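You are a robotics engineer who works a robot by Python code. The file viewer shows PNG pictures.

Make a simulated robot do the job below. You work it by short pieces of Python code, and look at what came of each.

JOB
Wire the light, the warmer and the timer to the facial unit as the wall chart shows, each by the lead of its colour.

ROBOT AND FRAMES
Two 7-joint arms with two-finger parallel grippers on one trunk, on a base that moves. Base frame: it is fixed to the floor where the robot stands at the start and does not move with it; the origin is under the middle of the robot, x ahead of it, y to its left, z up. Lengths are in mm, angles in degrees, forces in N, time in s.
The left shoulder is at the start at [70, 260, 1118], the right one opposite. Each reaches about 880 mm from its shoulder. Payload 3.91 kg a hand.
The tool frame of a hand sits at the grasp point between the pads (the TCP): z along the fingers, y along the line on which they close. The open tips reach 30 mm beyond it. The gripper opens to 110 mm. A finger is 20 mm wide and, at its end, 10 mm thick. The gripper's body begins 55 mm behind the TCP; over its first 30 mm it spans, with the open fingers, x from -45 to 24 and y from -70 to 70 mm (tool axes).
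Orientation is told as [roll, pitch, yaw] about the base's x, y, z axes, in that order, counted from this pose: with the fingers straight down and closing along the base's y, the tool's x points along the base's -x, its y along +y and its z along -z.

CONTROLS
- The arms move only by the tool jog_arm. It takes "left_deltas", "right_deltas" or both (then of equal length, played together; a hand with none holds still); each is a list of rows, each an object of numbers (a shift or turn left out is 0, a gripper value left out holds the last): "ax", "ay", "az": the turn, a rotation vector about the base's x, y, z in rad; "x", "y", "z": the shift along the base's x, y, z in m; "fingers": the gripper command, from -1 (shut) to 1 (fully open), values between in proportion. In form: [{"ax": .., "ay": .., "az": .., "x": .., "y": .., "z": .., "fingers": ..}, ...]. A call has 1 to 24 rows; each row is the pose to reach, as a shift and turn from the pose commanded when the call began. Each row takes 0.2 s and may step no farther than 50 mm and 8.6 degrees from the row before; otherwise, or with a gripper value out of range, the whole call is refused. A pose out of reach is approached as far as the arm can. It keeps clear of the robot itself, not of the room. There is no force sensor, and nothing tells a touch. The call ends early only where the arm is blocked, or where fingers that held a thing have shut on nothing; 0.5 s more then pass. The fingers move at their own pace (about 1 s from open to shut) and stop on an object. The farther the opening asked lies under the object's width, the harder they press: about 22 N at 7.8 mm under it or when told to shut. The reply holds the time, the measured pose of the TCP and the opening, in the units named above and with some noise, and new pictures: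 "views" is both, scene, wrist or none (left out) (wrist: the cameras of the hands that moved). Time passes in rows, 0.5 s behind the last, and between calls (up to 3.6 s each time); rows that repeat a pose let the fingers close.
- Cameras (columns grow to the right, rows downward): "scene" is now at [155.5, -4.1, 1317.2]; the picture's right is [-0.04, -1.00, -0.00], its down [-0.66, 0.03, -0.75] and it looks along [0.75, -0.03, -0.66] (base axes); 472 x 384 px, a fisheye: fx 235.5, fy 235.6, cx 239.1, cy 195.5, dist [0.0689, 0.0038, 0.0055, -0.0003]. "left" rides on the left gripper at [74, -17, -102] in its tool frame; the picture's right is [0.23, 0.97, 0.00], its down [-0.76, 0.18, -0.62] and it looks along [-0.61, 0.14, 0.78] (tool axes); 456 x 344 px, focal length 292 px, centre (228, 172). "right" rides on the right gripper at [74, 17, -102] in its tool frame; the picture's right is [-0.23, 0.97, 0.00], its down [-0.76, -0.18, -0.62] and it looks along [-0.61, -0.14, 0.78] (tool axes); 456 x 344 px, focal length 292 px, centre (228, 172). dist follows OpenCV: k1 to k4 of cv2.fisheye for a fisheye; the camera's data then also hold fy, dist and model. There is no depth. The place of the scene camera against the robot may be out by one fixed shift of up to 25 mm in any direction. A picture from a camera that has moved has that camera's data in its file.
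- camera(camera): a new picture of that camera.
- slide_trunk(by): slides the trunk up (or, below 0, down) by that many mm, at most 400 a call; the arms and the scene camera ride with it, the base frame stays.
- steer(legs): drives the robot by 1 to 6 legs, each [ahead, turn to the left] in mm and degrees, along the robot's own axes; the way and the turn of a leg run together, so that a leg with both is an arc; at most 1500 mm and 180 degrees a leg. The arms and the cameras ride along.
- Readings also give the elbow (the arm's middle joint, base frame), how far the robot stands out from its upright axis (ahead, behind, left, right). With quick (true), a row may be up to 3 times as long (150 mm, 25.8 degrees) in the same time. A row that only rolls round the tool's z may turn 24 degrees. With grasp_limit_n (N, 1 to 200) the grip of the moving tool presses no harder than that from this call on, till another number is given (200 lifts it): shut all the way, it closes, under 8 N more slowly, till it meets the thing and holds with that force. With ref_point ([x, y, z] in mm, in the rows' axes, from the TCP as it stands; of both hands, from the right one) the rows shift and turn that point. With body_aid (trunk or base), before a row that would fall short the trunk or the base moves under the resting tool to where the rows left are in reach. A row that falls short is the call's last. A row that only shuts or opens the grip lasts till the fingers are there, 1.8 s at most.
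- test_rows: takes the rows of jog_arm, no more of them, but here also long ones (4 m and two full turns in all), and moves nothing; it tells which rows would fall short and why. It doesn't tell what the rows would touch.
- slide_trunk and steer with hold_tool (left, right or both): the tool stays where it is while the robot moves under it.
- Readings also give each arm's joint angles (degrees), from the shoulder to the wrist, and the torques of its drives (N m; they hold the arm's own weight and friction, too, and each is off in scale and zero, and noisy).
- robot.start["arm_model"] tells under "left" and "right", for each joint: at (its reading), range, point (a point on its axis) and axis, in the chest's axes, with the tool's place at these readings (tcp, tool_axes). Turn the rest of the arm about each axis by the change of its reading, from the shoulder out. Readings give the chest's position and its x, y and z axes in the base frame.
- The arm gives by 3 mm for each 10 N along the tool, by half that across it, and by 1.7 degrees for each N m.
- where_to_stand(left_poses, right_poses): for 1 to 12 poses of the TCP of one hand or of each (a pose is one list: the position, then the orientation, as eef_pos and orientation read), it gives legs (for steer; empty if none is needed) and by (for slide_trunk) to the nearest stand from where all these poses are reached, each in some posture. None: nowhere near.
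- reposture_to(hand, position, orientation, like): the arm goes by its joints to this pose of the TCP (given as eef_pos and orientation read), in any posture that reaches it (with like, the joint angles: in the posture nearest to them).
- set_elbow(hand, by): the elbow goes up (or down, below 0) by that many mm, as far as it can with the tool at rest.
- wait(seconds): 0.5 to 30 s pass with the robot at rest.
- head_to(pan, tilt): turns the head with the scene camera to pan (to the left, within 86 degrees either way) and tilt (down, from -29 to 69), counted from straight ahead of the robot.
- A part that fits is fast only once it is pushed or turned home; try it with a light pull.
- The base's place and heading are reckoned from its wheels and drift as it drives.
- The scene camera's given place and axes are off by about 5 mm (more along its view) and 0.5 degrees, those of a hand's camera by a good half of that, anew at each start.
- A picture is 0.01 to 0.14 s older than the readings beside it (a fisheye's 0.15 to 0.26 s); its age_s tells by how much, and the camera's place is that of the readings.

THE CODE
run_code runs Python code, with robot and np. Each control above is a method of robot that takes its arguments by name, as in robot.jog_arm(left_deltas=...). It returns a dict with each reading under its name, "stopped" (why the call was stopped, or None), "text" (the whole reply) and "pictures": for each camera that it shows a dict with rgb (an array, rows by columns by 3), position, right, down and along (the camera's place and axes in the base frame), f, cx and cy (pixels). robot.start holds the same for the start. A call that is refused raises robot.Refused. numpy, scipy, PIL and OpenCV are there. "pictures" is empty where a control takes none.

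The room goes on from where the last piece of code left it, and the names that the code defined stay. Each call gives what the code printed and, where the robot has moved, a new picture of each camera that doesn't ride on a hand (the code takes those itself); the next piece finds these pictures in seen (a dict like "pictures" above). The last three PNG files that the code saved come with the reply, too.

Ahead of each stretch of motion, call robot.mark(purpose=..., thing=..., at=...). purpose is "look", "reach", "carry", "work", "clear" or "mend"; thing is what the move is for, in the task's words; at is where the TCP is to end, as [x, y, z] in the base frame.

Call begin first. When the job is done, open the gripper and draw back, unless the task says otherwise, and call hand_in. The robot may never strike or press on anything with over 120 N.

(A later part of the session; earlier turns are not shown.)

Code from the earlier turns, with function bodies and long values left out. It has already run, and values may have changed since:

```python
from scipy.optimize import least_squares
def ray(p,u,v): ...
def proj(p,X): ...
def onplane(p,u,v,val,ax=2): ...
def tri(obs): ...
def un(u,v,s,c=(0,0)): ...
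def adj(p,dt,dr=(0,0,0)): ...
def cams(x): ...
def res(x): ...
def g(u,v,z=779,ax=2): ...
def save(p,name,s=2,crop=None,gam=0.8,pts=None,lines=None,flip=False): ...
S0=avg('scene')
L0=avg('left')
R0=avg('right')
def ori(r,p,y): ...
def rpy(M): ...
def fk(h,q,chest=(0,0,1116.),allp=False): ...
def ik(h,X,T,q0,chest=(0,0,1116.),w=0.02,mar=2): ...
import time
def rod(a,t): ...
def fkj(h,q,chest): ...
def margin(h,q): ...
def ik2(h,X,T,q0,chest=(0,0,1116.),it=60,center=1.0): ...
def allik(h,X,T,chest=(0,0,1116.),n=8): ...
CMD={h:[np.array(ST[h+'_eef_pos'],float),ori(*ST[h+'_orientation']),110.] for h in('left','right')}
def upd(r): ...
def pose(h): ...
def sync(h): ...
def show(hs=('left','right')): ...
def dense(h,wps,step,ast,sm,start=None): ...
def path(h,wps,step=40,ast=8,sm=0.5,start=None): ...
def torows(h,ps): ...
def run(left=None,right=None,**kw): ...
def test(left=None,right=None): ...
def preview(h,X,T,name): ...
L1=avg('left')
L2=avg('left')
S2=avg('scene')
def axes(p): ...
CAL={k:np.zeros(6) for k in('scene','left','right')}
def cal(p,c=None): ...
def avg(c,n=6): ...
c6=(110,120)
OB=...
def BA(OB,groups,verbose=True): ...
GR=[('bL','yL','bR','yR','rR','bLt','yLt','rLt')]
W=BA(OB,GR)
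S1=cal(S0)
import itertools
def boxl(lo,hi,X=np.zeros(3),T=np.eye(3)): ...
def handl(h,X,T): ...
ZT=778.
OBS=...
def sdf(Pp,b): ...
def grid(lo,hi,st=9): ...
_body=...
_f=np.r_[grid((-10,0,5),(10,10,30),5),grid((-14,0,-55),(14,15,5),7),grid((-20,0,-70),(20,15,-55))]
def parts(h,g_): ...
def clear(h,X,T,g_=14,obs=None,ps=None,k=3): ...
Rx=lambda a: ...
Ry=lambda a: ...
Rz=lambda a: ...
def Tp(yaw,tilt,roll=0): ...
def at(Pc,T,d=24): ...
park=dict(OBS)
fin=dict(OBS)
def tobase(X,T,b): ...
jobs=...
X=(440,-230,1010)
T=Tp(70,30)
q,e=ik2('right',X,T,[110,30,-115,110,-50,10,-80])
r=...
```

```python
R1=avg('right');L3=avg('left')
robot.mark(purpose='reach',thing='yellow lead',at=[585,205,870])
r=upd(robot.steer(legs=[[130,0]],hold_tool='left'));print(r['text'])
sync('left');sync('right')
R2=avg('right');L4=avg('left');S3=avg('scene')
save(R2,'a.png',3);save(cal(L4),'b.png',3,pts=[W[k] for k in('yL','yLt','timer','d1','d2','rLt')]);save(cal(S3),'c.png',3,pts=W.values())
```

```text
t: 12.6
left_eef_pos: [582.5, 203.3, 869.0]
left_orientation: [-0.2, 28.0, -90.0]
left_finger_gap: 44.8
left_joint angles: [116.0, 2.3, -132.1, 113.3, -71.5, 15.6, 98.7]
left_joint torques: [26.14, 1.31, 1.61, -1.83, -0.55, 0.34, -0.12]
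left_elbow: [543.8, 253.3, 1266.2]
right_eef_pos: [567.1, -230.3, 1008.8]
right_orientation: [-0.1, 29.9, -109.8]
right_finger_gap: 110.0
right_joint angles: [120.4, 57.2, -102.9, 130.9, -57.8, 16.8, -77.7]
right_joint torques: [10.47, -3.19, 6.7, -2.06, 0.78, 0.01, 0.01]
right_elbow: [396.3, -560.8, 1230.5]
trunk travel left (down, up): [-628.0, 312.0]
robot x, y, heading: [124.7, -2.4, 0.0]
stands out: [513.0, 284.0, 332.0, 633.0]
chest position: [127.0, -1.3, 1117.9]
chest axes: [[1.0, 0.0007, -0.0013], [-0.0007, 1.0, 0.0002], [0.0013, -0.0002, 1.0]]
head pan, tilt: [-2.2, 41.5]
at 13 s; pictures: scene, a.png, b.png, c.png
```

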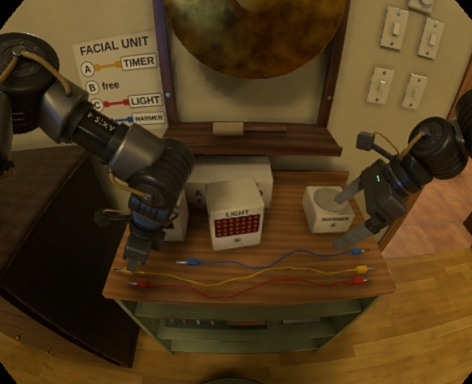

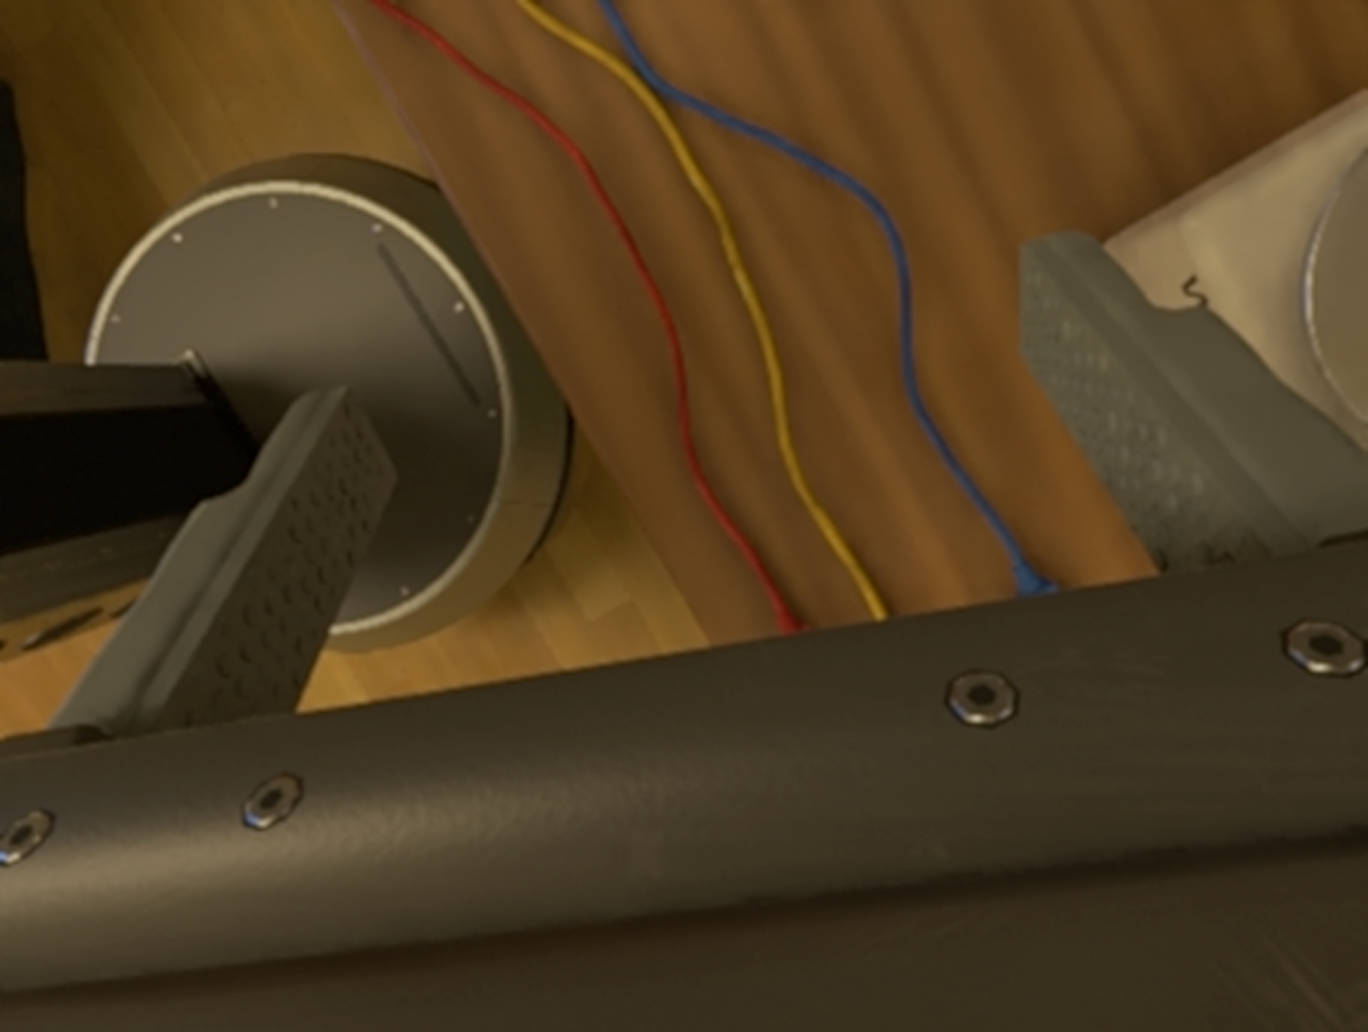

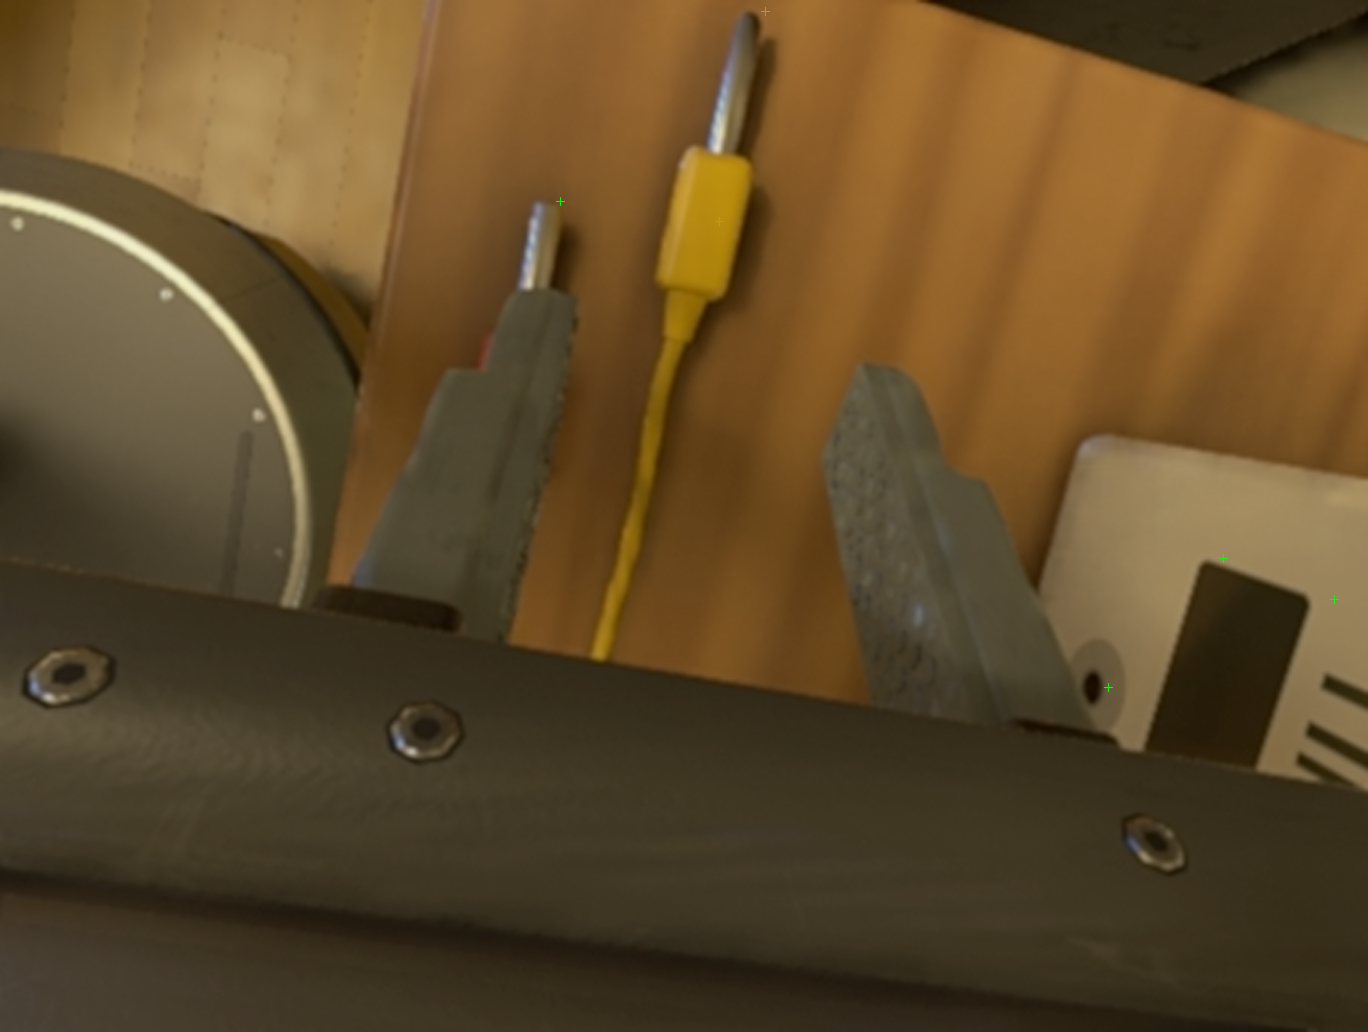

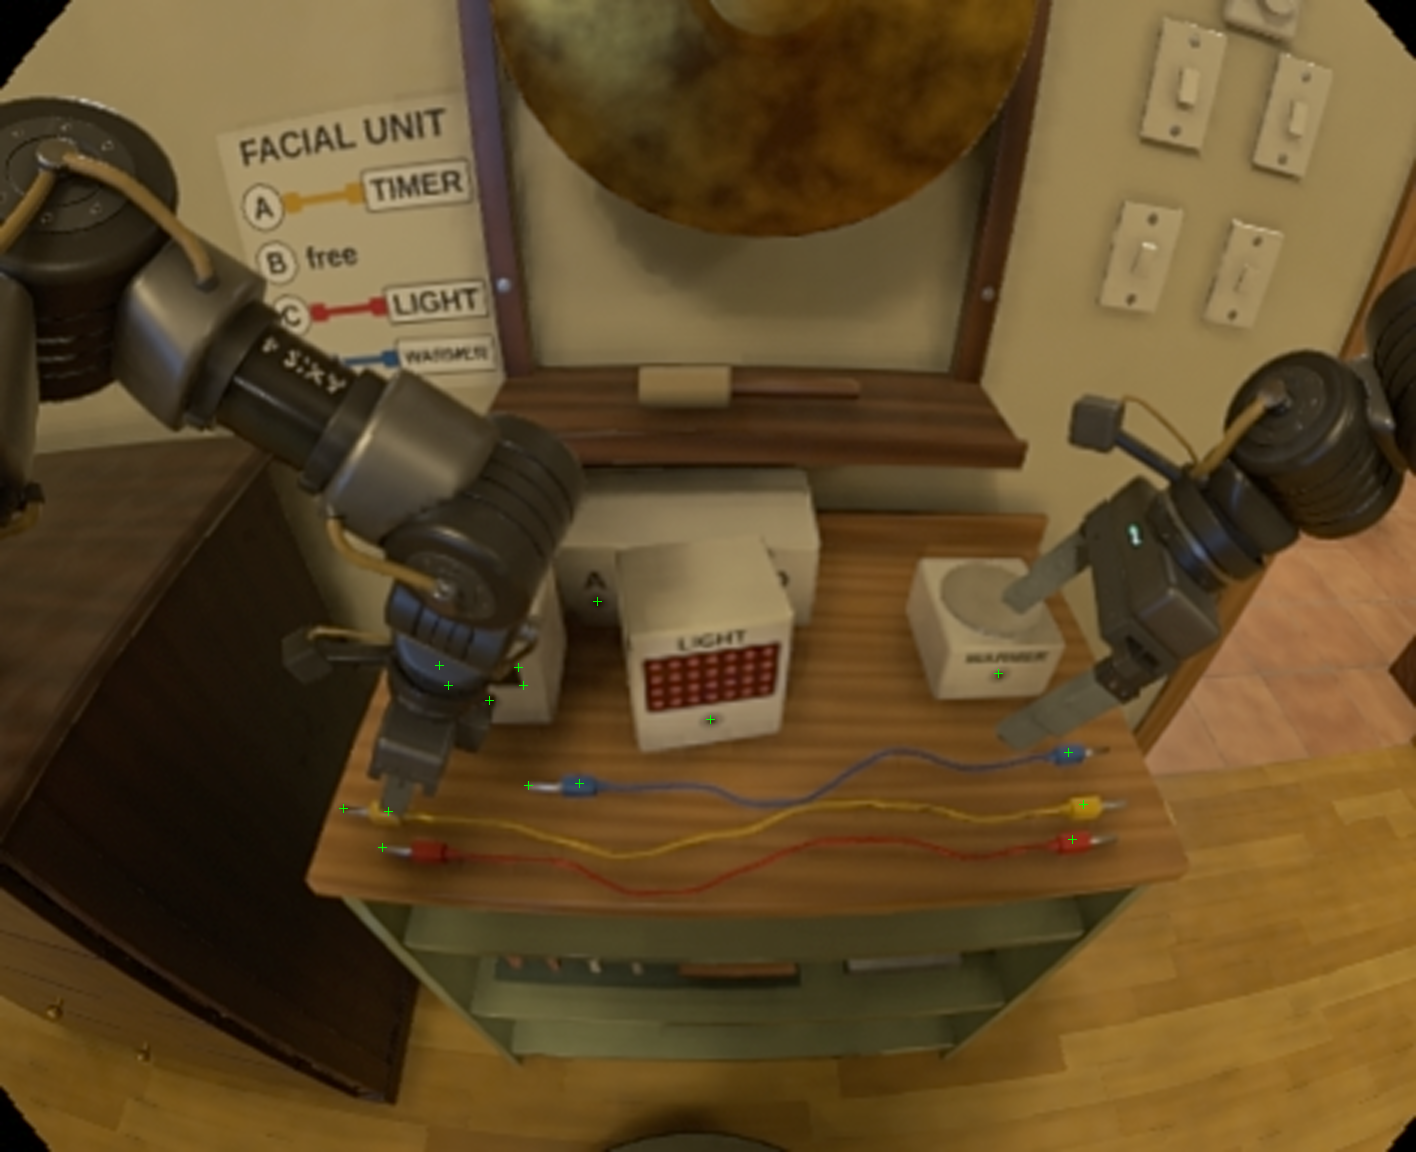

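```python
def toolcam(p):
    X,T=p['tcp'];q=dict(p);q['position']=T.T@(p['position']-X)
    for k in('right','down','along'):q[k]=T.T@p[k]
    return q
for p in(L3,L4,R1,R2):
    q=toolcam(p);print(q['position'],np.round(axes(q),4).tolist())
def fl(g_): return boxl((-10,g_/2,5),(10,g_/2+10,30))+boxl((-10,-g_/2-10,5),(10,-g_/2,30))
save(toolcam(L4),'a.png',8,(140,80,340,180),lines=fl(44.8))
save(cal(toolcam(L4)),'b.png',8,(140,80,340,180),lines=fl(44.8))
save(toolcam(R2),'c.png',5,(60,60,400,190),lines=fl(110))
```

```text
[  73.2  -15.7 -103.6] [[0.2272, -0.7607, -0.608], [0.9738, 0.1775, 0.1418], [0.0001, -0.6243, 0.7811]]
[  73.5  -16.8 -102.2] [[0.2259, -0.7607, -0.6086], [0.9741, 0.1749, 0.143], [-0.0023, -0.6251, 0.7805]]
[  72.1   17.2 -103.3] [[-0.2294, -0.7622, -0.6054], [0.9733, -0.1806, -0.1415], [-0.0015, -0.6217, 0.7833]]
[  73.3   17.2 -104. ] [[-0.2294, -0.7613, -0.6064], [0.9733, -0.1817, -0.1402], [-0.0034, -0.6224, 0.7827]]
at 13 s; pictures: a.png, b.png, c.png
```

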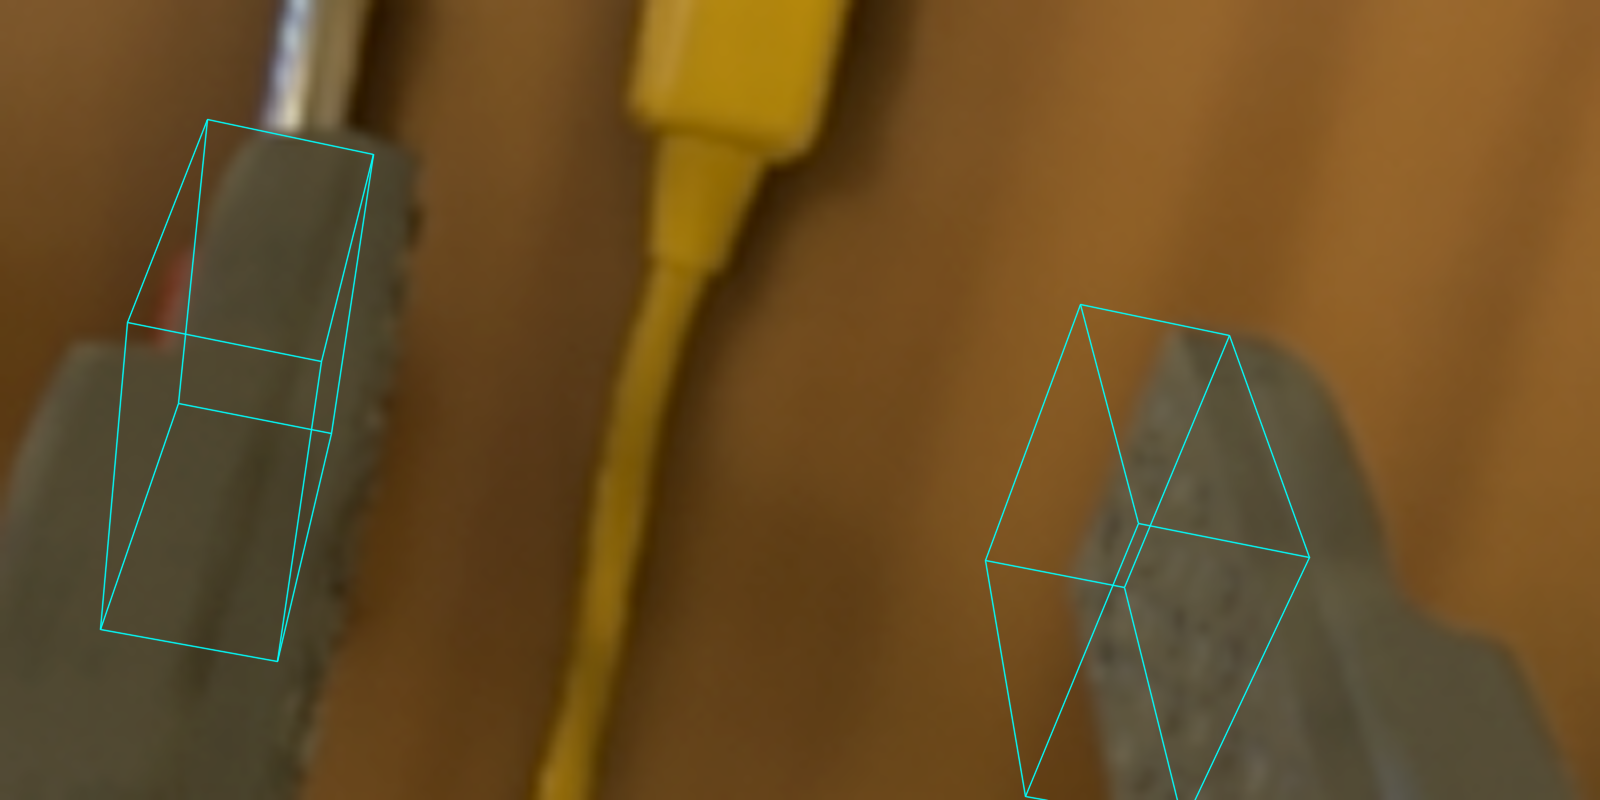

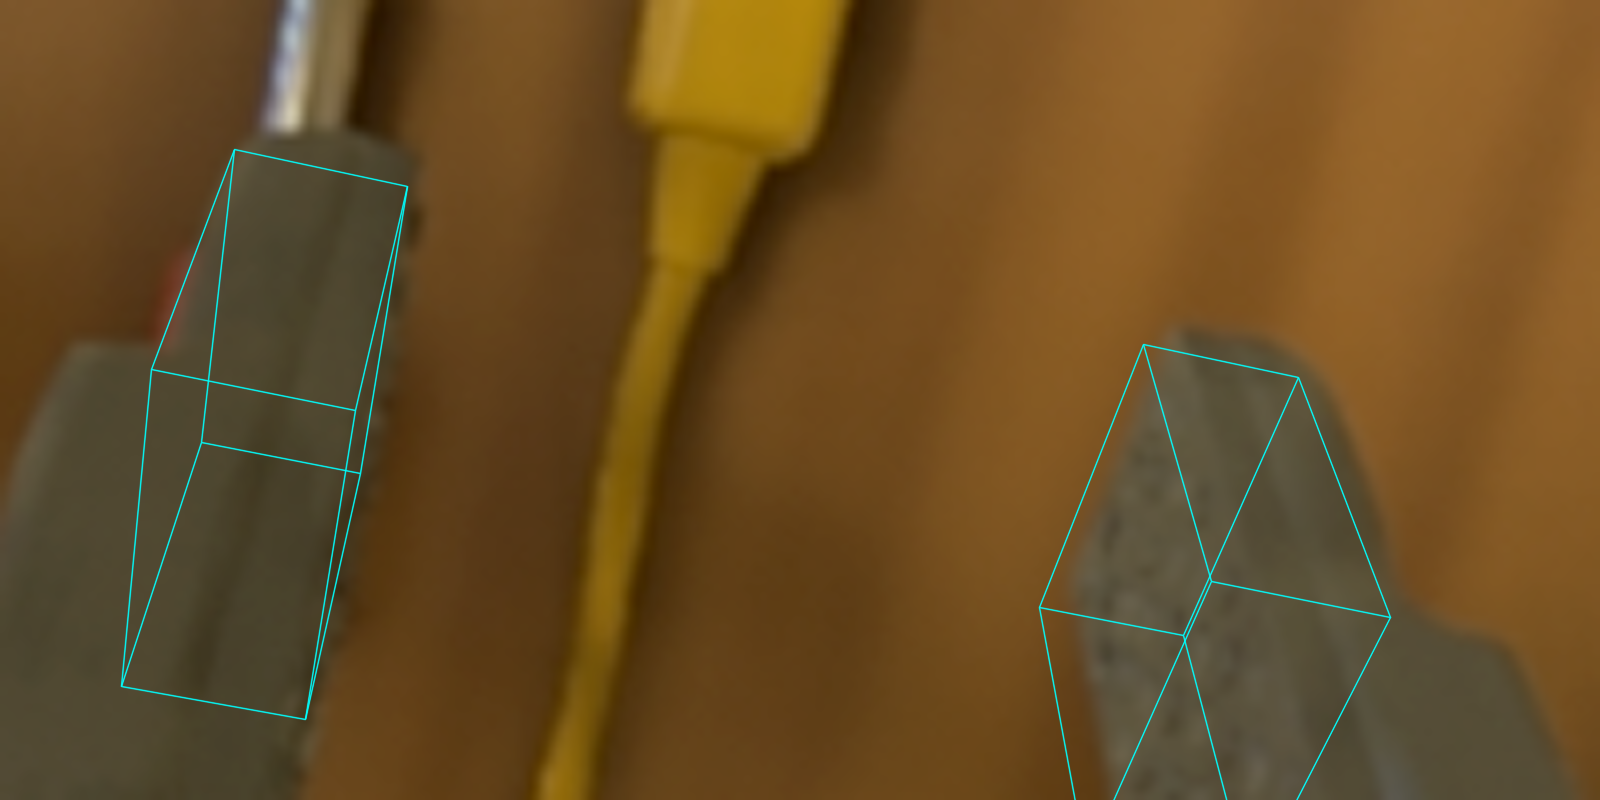

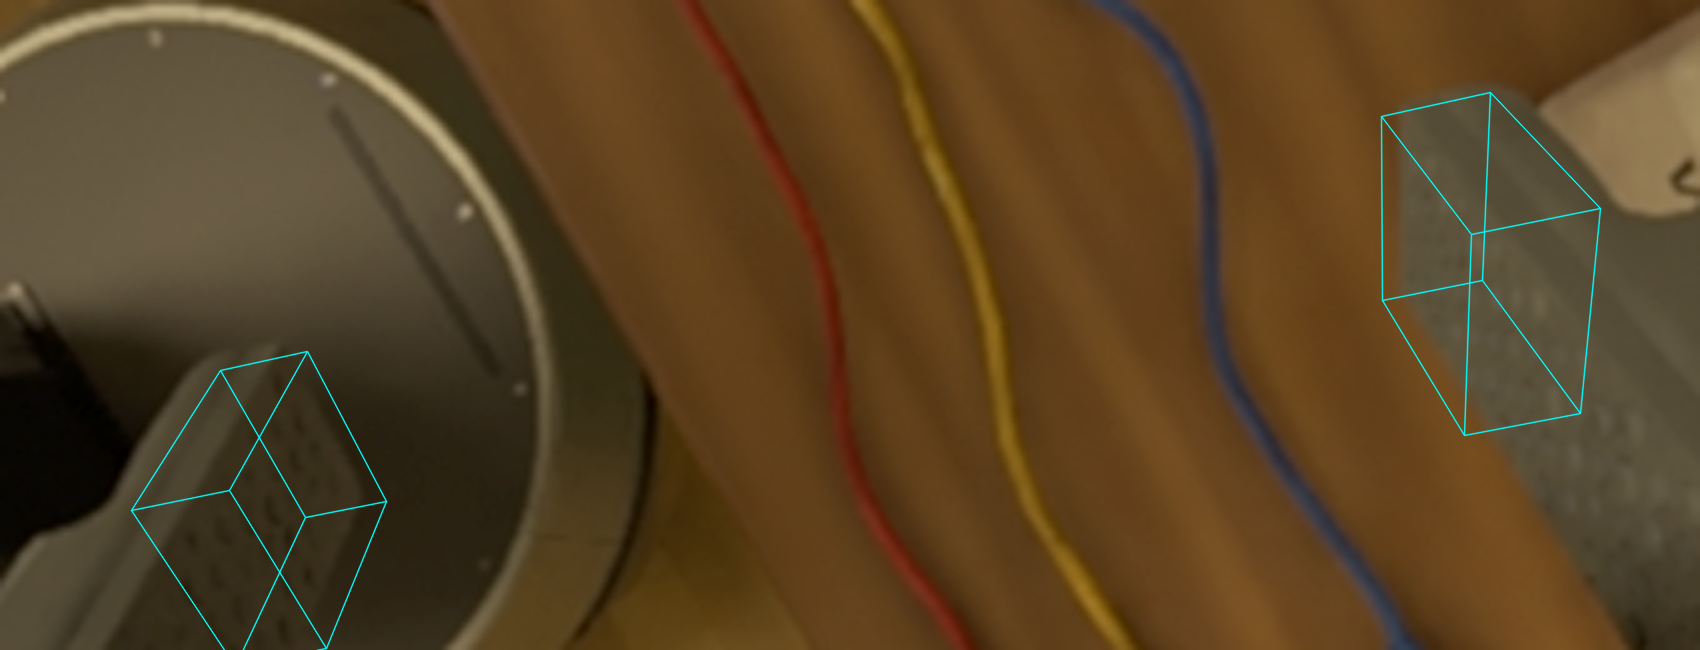

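```python
a=onplane(cal(L4),*un(705,224,3),785);b=onplane(cal(L4),*un(750,14,3),785);print(a,b,np.degrees(np.arctan2(*(b-a)[1::-1])))
T=Tp(89.3,30);X=at(a+[-1,1,24],T,30)
robot.mark(purpose='reach',thing='yellow lead',at=[float(v) for v in X-[0,0,23]])
run(left=path('left',[(X,T,32)]))
L5=avg('left');save(L5,'a.png',3);save(L5,'b.png',8,(170,20,310,180));save(L4,'c.png',8,(170,0,310,130))
```

```text
[583.3 252.2 785. ] [583.8 296.1 785. ] 89.38884518073277
t 13.8 stopped None chest [125.7, -1.3, 1117.3] base [124.4, -2.4, 0.0]
left [581.9, 237.5, 837.0] [0.0, 29.9, -90.7] gap 31.9 q [111.8, 4.5, -136.2, 113.6, -71.3, 9.4, 97.3] tq [27.73, 0.23, 1.95, -0.39, -0.63, 0.16, -0.05] cmd [582.1 238.2 835. ]
at 14 s; pictures: scene, a.png, b.png, c.png
```

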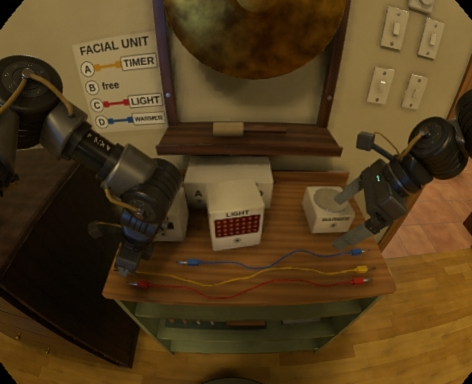

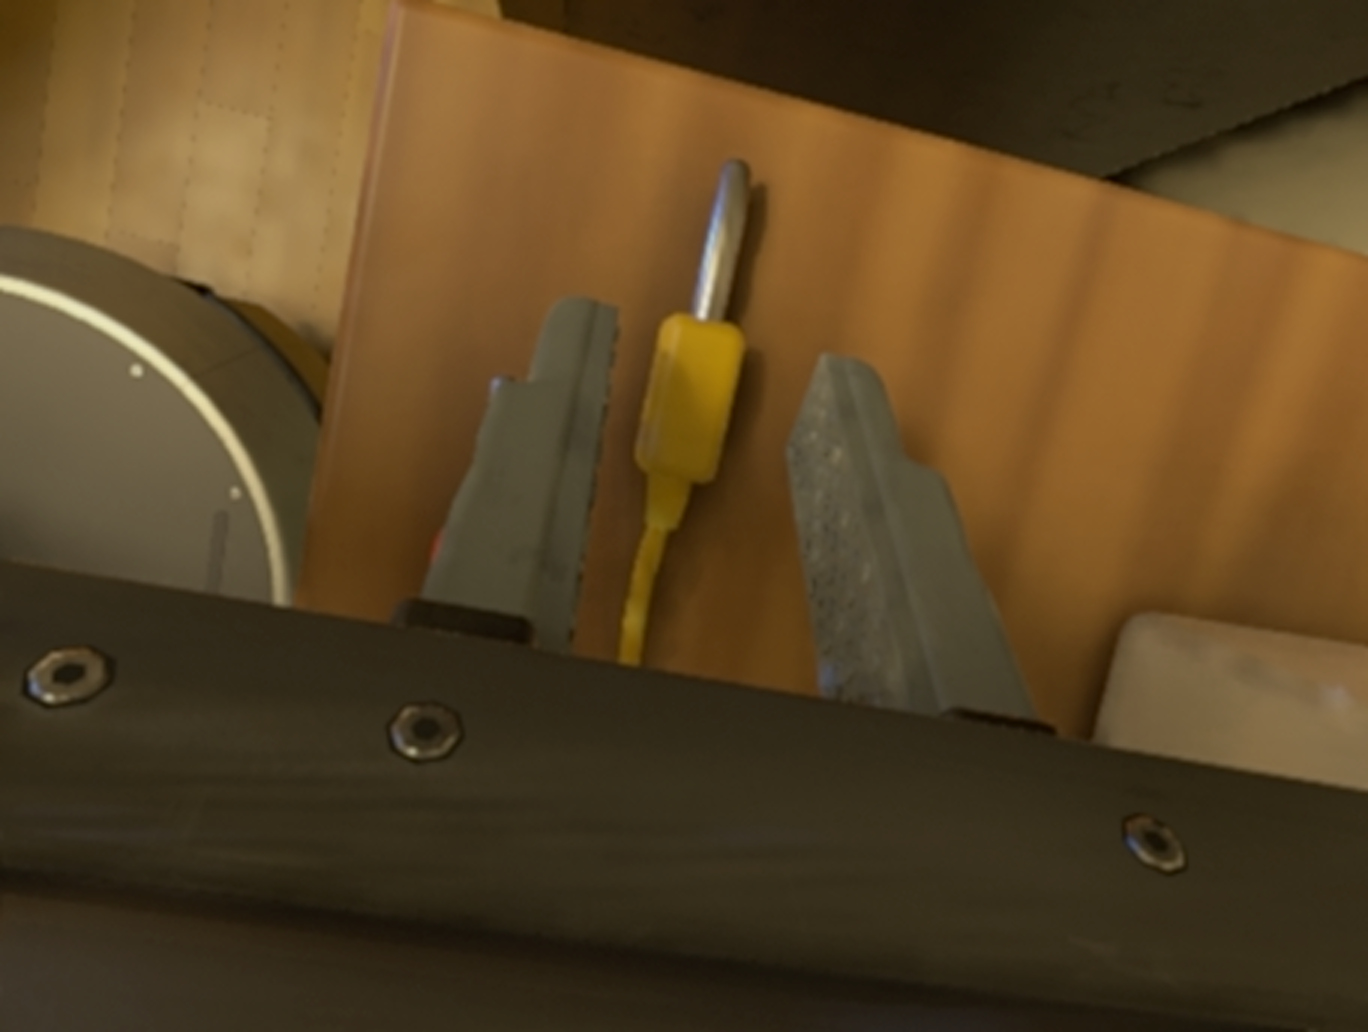

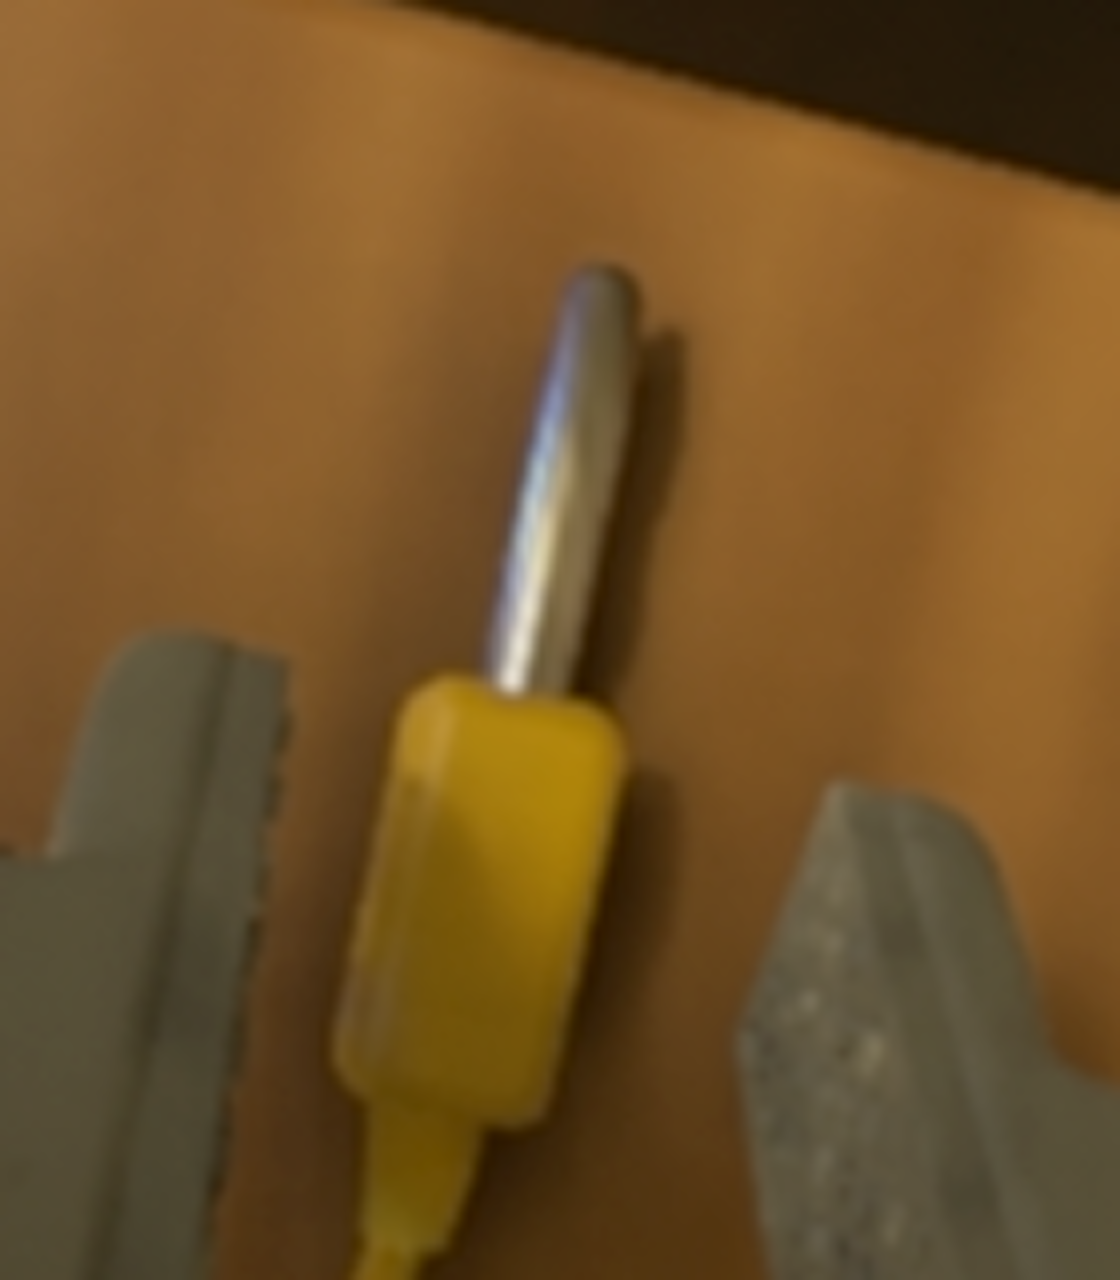

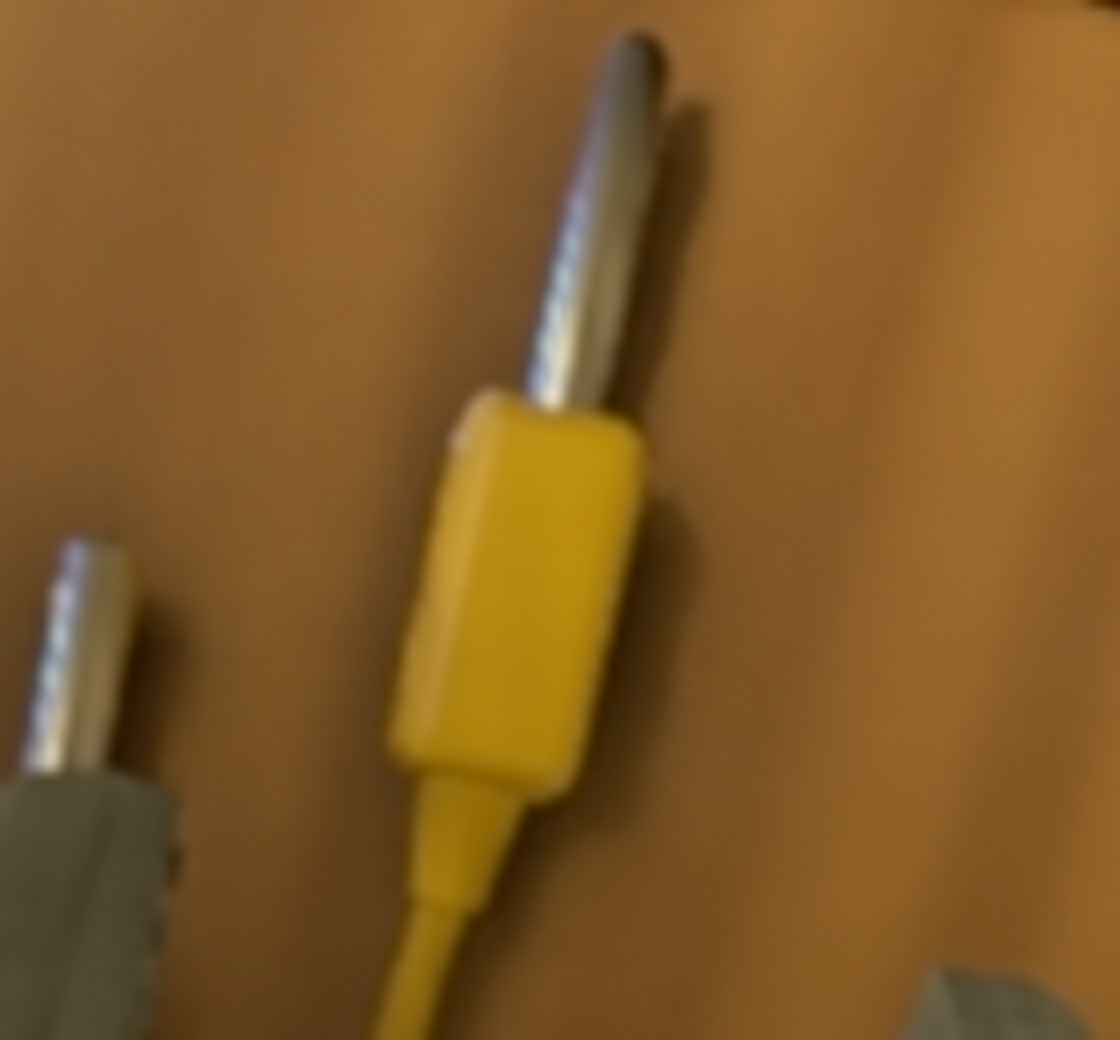

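```python
_M=np.array([[0.2268,-0.7609,-0.608],[0.9739,0.1772,0.1416],[0,-0.6243,0.7812]])
def _o(M):
    u,_,v=np.linalg.svd(M);return u@v
MOUNT={'left':(np.array([73.2,-16.8,-103.]),_o(_M)),'right':(np.array([73.2,16.8,-103.]),_o(_M*np.array([[-1,1,1],[1,-1,-1],[1,1,1]])))}
def fuse(p):
    if 'tcp' in p and not p.get('fused'):
        X,T=p['tcp'];t,M=MOUNT[p['cam']];p['raw']=(p['position'].copy(),axes(p))
        p['position']=(p['position']+X+T@t)/2;p['right'],p['down'],p['along']=_o(axes(p)+T@M).T;p['fused']=True
    return p
def nom(h,rgb=None):
    t,M=MOUNT[h];return dict(position=t,right=M[:,0],down=M[:,1],along=M[:,2],f=292.2,cx=228.,cy=172.,cam=h,rgb=rgb)
L0['tcp']=(np.array([604.6,183.4,1078.3]),ori(0,0,0));R0['tcp']=(np.array([423.2,-329.5,1127.5]),ori(.1,.1,0))
L1['tcp']=(np.array([599.4,184.8,995.4]),ori(0,4.9,-54.8));L2['tcp']=(np.array([585.1,204.2,869.5]),ori(-.1,28.1,-90.1))
print([toolcam(p)['position'] for p in(L0,L1,L2,L5,R0)])
for p in(L0,L1,L2,L3,L4,L5,R0,R1,R2):fuse(p)
for p in(S0,S2,L0,L1,L2,L3,R0,R1):p['ep']=0
EP=1
def snap(c,n=6):
    p=fuse(avg(c,n));p['ep']=EP;return p
for p in(S3,L4,L5,R2):p['ep']=1
c5=(170,20);c4=(170,0)
OB['yLt']+=[(L4,un(641,32,8,c4)),(L5,un(608,265,8,c5))]
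OB['yLr']=[(L4,un(446,908,8,c4)),(L5,un(401,1245,8,c5)),(L2,un(675,337,3)),(L1,un(752,37,3)),(L0,un(1088,36,4))]
OB['yL']+=[(L4,un(520,596,8,c4)),(L5,un(480,901,8,c5))]
OB['timer']+=[(L4,un(1093,687,3))];OB['d1']+=[(L4,un(1203,560,3))];OB['d2']+=[(L4,un(1311,598,3))]
for k,uv in dict(light=(711,721),A=(597,604),warm=(999,676),bL=(580,786),bR=(1069,754),yR=(1085,807),rR=(1073,842)).items():OB[k]+=[(S3,un(*uv,3))]
OB['rL']=[(S0,un(257,737,6,c6)),(S3,un(429,852,3))]
OB['shelfR']=[(S0,un(1296,87,6,c6)),(S3,un(1022,468,3))]
OB['lightBR']=[(S0,un(838,198,6,c6)),(S3,un(763,537,3))];OB['lightBL']=[(S0,un(592,220,6,c6)),(S3,un(617,550,3))]
FO=[('left',-1,110.1,un(487,332,4)),('left',1,110.1,un(1390,538,4)),('left',-1,79.6,un(464,272,3)),('left',1,79.6,un(961,387,3)),('left',-1,44.8,un(418,155,8,(140,80))),('left',1,44.8,un(1173,326,8,(140,80))),('left',-1,31.9,un(290,660,8,c5)),('left',1,31.9,un(832,782,8,c5)),
('right',-1,110,un(280,345,5,(60,60))),('right',1,110,un(1400,106,5,(60,60)))]
ODO={0:np.array([-3.,0,0]),1:np.zeros(3)}
def cal2(p,c=None,odo=None,dp=None):
    q=cal(p,c);o=ODO[p.get('ep',EP)] if odo is None else odo
    if np.any(o):
        M=Rz(o[2]);ctr=np.array([650,0,0.]);q['position']=M@(q['position']-ctr)+ctr+[o[0],o[1],0]
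        for k in('right','down','along'):q[k]=M@q[k]
    if dp is not None:q=adj(q,dp[:3],dp[3:])
    return q
def BA(verbose=True):
    global W,FC
    names=list(OB);ks=['scene','left','right'];pics=list({id(p):p for n in names for p,_ in OB[n]}.values());eps=[e for e in ODO if e!=EP]
    idx={id(p):([i for i,n in enumerate(names) for q,_ in OB[n] if q is p],np.array([uv for n in names for q,uv in OB[n] if q is p])) for p in pics}
    n1=21+3*len(eps);n2=n1+6*len(pics)
    def res(x):
        C=dict(zip(ks,x[:18].reshape(3,6)));fc=x[18:21];od=dict(zip(eps,x[21:n1].reshape(-1,3)));od[EP]=np.zeros(3);DP=x[n1:n2].reshape(-1,6);X=x[n2:].reshape(-1,3);r=[]
        for p,dp in zip(pics,DP):
            ii,uv=idx[id(p)];r+=list((proj(cal2(p,C[p['cam']],od[p['ep']],dp),X[ii])-uv).ravel()/0.35)+list(dp[:3]/0.45)+list(dp[3:]/0.0012)
        for h,s_,g_,uv in FO:r+=list((proj(cal(nom(h),C[h]),[fc[0],s_*(g_/2+fc[1]),fc[2]])-uv)/0.35)
        r+=list((fc-[10,0.5,30])/1.0)
        for k in ks: r+=list(C[k][:3]/(15 if k=='scene' else 2.5))+list(C[k][3:]/(0.007 if k=='scene' else 0.004))
        for e in eps:r+=list(od[e]/[10,10,1])
        for g_ in GR:
            zs=np.array([X[names.index(n)][2] for n in g_]);r+=list((zs-zs.mean())/0.6)
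        return np.array(r)
    x0=np.r_[np.concatenate([CAL[k] for k in ks]),10,1,30,np.concatenate([ODO[e] for e in eps]),np.zeros(6*len(pics)),np.concatenate([tri([(cal2(p),*uv) for p,uv in OB[n]])[0] for n in names])]
    s=least_squares(res,x0,x_scale='jac',max_nfev=12)
    for k,c in zip(ks,s.x[:18].reshape(3,6)):
        CAL[k]=c;print(k,c[:3],np.degrees(c[3:]).round(2).tolist())
    for e,o in zip(eps,s.x[21:n1].reshape(-1,3)):ODO[e]=o
    FC=s.x[18:21];print('2cost',2*s.cost,len(s.fun)-len(s.x),'fc',FC,ODO)
    sd=np.sqrt(np.diag(np.linalg.inv(s.jac.T@s.jac)))[n2:].reshape(-1,3)
    for p,dp in zip(pics,s.x[n1:n2].reshape(-1,6)):p['dp']=dp
    W=dict(zip(names,s.x[n2:].reshape(-1,3)))
    for n,d in zip(names,sd):
        if verbose is True or n in verbose:print(n,W[n],d,np.array([np.linalg.norm(proj(cal2(p,dp=p['dp']),W[n])-uv) for p,uv in OB[n]]))
GR=[('bL','yL','bR','yR','rR','rL','bLt','yLt','rLt','yLr'),('d1','d3'),('d2','d4')]
t0=time.time();BA();print(time.time()-t0)
```

```text
[array([  71.7,  -17.1, -103.8]), array([  73.9,  -16. , -101.6]), array([  73.3,  -15.7, -103.6]), array([ 73.2, -17.1, -99.9]), array([  74. ,   17.9, -102.8])]
scene [14.8  0.5 12.7] [-0.46, 0.1, -0.54]
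left [-3.4 -1.2  3.7] [0.16, -0.03, -0.71]
right [0.6 0.6 1.3] [-0.09, 0.21, 0.05]
2cost 94.07938940996542 103 fc [10.1  1.  29. ] {0: array([-2.5, -1.3,  0. ]), 1: array([0., 0., 0.])}
timer [684.5 170.1 817.8] [0.8 0.7 1.5] [0.4 0.4 0.2 0.2 0.2]
light [663.7 -29.9 815.7] [1.  1.1 1.8] [0.3 0.  0.3 0.3]
A [814.1  82.8 817.6] [2.4 1.  2.8] [0.2 0.1 0.3]
warm [ 705.9 -307.1  814.5] [2.3 1.5 2.5] [0.1 0.  0.1]
bL [615.6  83.9 789.5] [0.6 0.8 1.6] [0.4 0.3 0.3 0.1]
yL [581.8 250.3 789.9] [0.4 0.6 1.6] [0.7 0.4 0.1 0.1 0.4]
bR [ 626.4 -362.7  789.3] [1.7 1.5 1.6] [0.2 0.1 0.2]
yR [ 569.5 -357.1  789.4] [1.5 1.4 1.6] [0.3 0.2 0.1]
rR [ 537.  -333.9  789.3] [1.4 1.4 1.6] [0.3 0.1 0.2]
bLt [613.3 128.4 789.4] [0.6 0.8 1.6] [0.3 0.3]
yLt [582.  294.4 789.3] [0.4 0.8 1.7] [0.3 0.2 0.1 0.2]
d1 [685.5 204.6 836.9] [0.9 0.7 1.5] [0.4 0.7 0.  0.3]
d2 [683.6 204.6 864.8] [0.8 0.7 1.3] [0.1 0.5 0.2 0.2]
d3 [686.5 135.4 837. ] [0.9 0.8 1.6] [0.1 0.1]
d4 [684.7 136.  864.3] [0.8 0.8 1.4] [0.3 0.3]
rLt [547.5 246.8 789. ] [0.5 0.7 1.6] [1.1 0.2]
yLr [581.3 224.4 789.3] [0.4 0.6 1.6] [0.1 0.3 0.1 0.1 0.6]
rL [548.3 204.9 789.4] [1.2 1.2 1.7] [0. 0.]
shelfR [ 817.5 -322.8  977.8] [12.1  6.6  7.1] [0.1 0.1]
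lightBR [766.5 -75.3 936.8] [10.8  1.8  7.7] [0.5 0.4]
lightBL [763.7  49.3 927.3] [10.6  1.9  7.8] [0.1 0.1]
0.60270094871521
at 14 s; pictures: none, as the robot has not moved
```

```python
ZP=789.4;ZT=782.4
T=Tp(89.5,30);X=at([581.8,251.8,ZP+0.5],T,30)
pl=path('left',[(X,T,30)],step=15,sm=0.3)+[(X,T,0)]
run(left=pl)
L6=snap('left');save(L6,'a.png',8,(170,20,310,180))
```

```text
t 15.4 stopped None chest [125.8, -1.1, 1117.3] base [124.4, -2.4, 0.0]
left [580.4, 235.1, 815.9] [0.5, 29.7, -90.4] gap 13.8 q [109.2, 3.7, -136.8, 112.6, -71.0, 7.2, 98.5] tq [27.55, 0.3, 1.75, -0.68, -0.63, 0.25, -0.14] cmd [581.7 236.8 815.9]
at 15 s; pictures: scene, a.png
```

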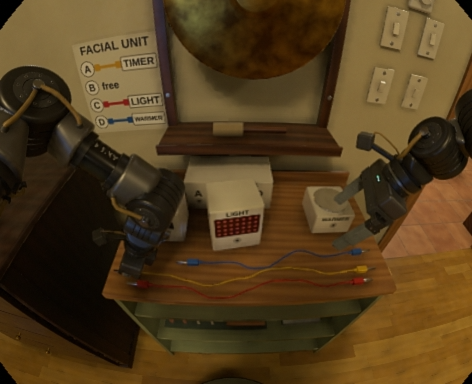

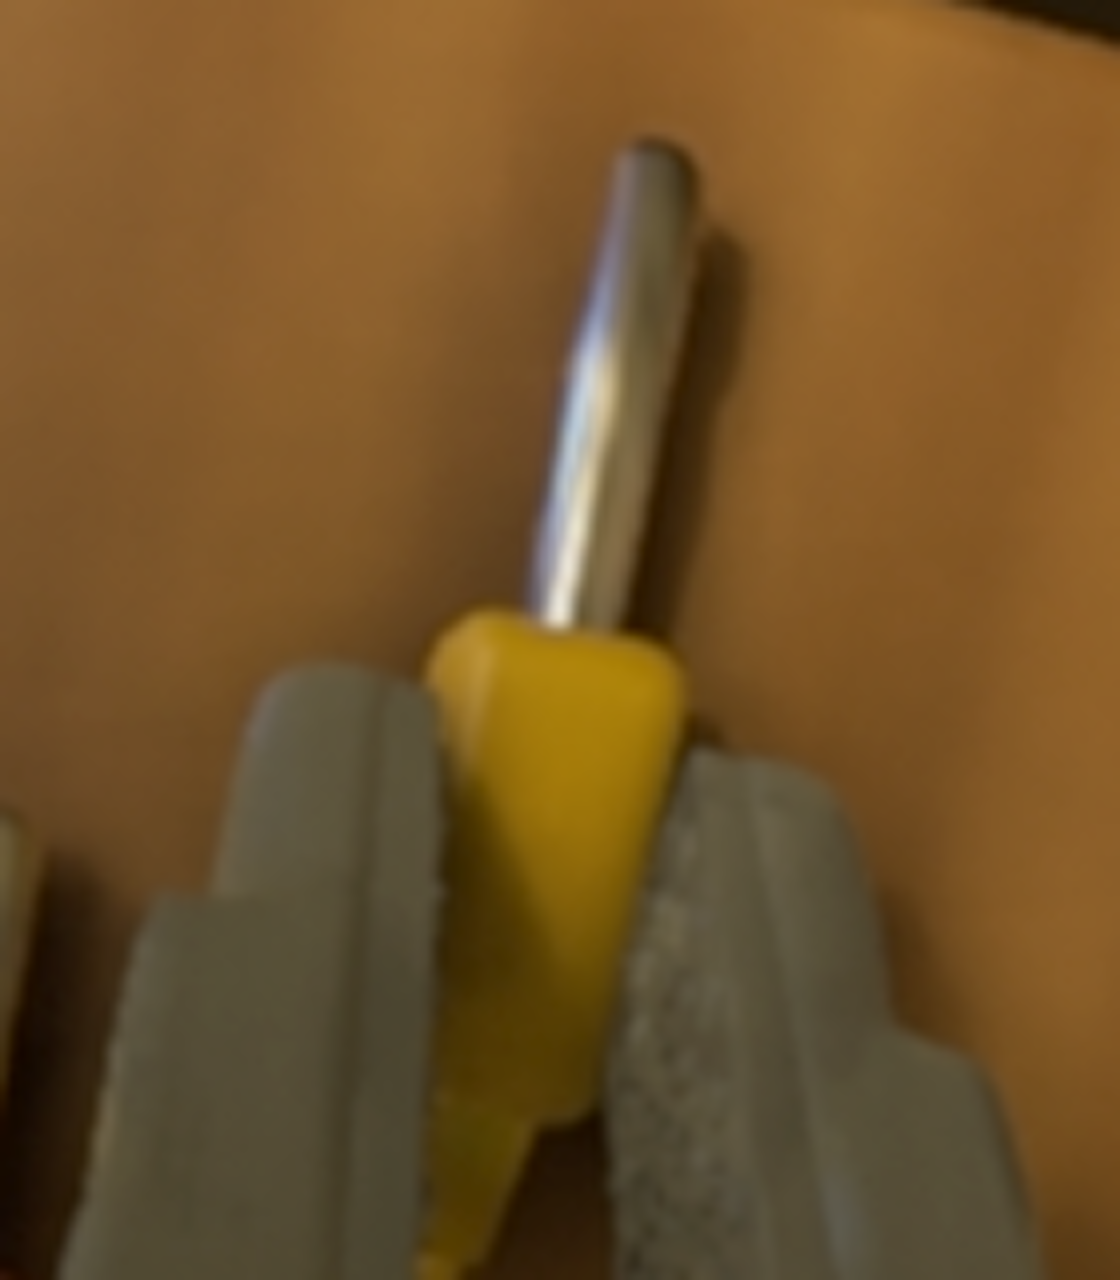

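```python
def held(h,uv_tip,uv_rel,tilt=30,Lp=70.0):
    c=cal(nom(h));o,d1=ray(c,*uv_tip);_,d2=ray(c,*uv_rel)
    ax=np.array([np.cos(np.radians(tilt)),0,np.sin(np.radians(tilt))]);up=np.array([ax[2],0,-ax[0]])
    a=d1/-(d1@up);b=d2/-(d2@up);k=Lp/np.linalg.norm(a-b)
    tip,rel=o+k*a,o+k*b
    print('tip',tip,'rel',rel,'height over finger tip centre %.1f, ahead %.1f'%((tip-[0,0,30])@up,(tip-[0,0,30])@ax));return tip
TIP={}
TIP['left']=held('left',un(663,140,8,c5),un(435,1270,8,c5))
print(onplane(cal2(L6),*un(663,140,8,c5),ZP),pose('left')[0]+pose('left')[1]@TIP['left'])
def tcp_for(h,Ptip,T): return np.array(Ptip,float)-T@TIP[h]
def dirv(yaw): return Rz(yaw)[:,0]
fl3=lambda X:[float(round(v,1)) for v in X]
yawT=0.7;T=Tp(yawT,30);X=tcp_for('left',W['timer']-20*dirv(yawT),T)
X0=CMD['left'][0]
pl=path('left',[(X0+[0,0,25],Tp(82,30)),((X0+X)/2+[-4,0,22],Tp(42,30)),(X,T)])
OBS.update({'timer':[740,170,110,110,ZT,894,.7],'light':[717,-22,110,130,ZT,934,9.],'warmer':[766,-308,120,120,ZT,858,-1.4],'unit':[878,-9,130,260,ZT,890,-1.4],'table':[733,-71,465,755,700,ZT,-1.4],'shelf':[890,-75,140,510,970,1005,-1.4]})
def chk(h,pl,obs=None,gap=None): print(h,'clearance',sorted([c+(i,) for i,(X,T,g_) in enumerate(pl) for c in clear(h,X,T,gap or max(g_,14),obs,k=4) if c[2]!='table'])[:4],len(pl))
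chk('left',pl);r=test(left=pl)
if 'every row' in r['text']:
    robot.mark(purpose='carry',thing='yellow lead',at=fl3(X))
    run(left=pl)
    L7=snap('left');save(cal2(L7),'a.png',3,pts=[W['timer']]);save(L7,'b.png',8,(170,0,310,180))
```

```text
tip [38.1 -1.  50.7] rel [-22.6  -0.2  15.7] height over finger tip centre 1.1, ahead 43.3
[581.  295.2 789.4] [580.2 293.3 790.7]
left clearance [(46, 'body', 'timer', 0), (47, 'body', 'timer', 1), (49, 'body', 'timer', 2), (51, 'body', 'timer', 3)] 14
every row is in reach
t 18.7 stopped None chest [125.8, -1.0, 1117.5] base [124.4, -2.4, 0.0]
left [605.3, 167.5, 843.2] [0.1, 29.9, -179.3] gap 13.8 q [108.8, 15.5, -126.3, 131.1, -65.7, -33.2, 22.5] tq [25.02, 0.01, 1.87, 0.26, -0.14, -0.33, -0.05] cmd [606.2 168.2 842.7]
at 19 s; pictures: scene, a.png, b.png
```

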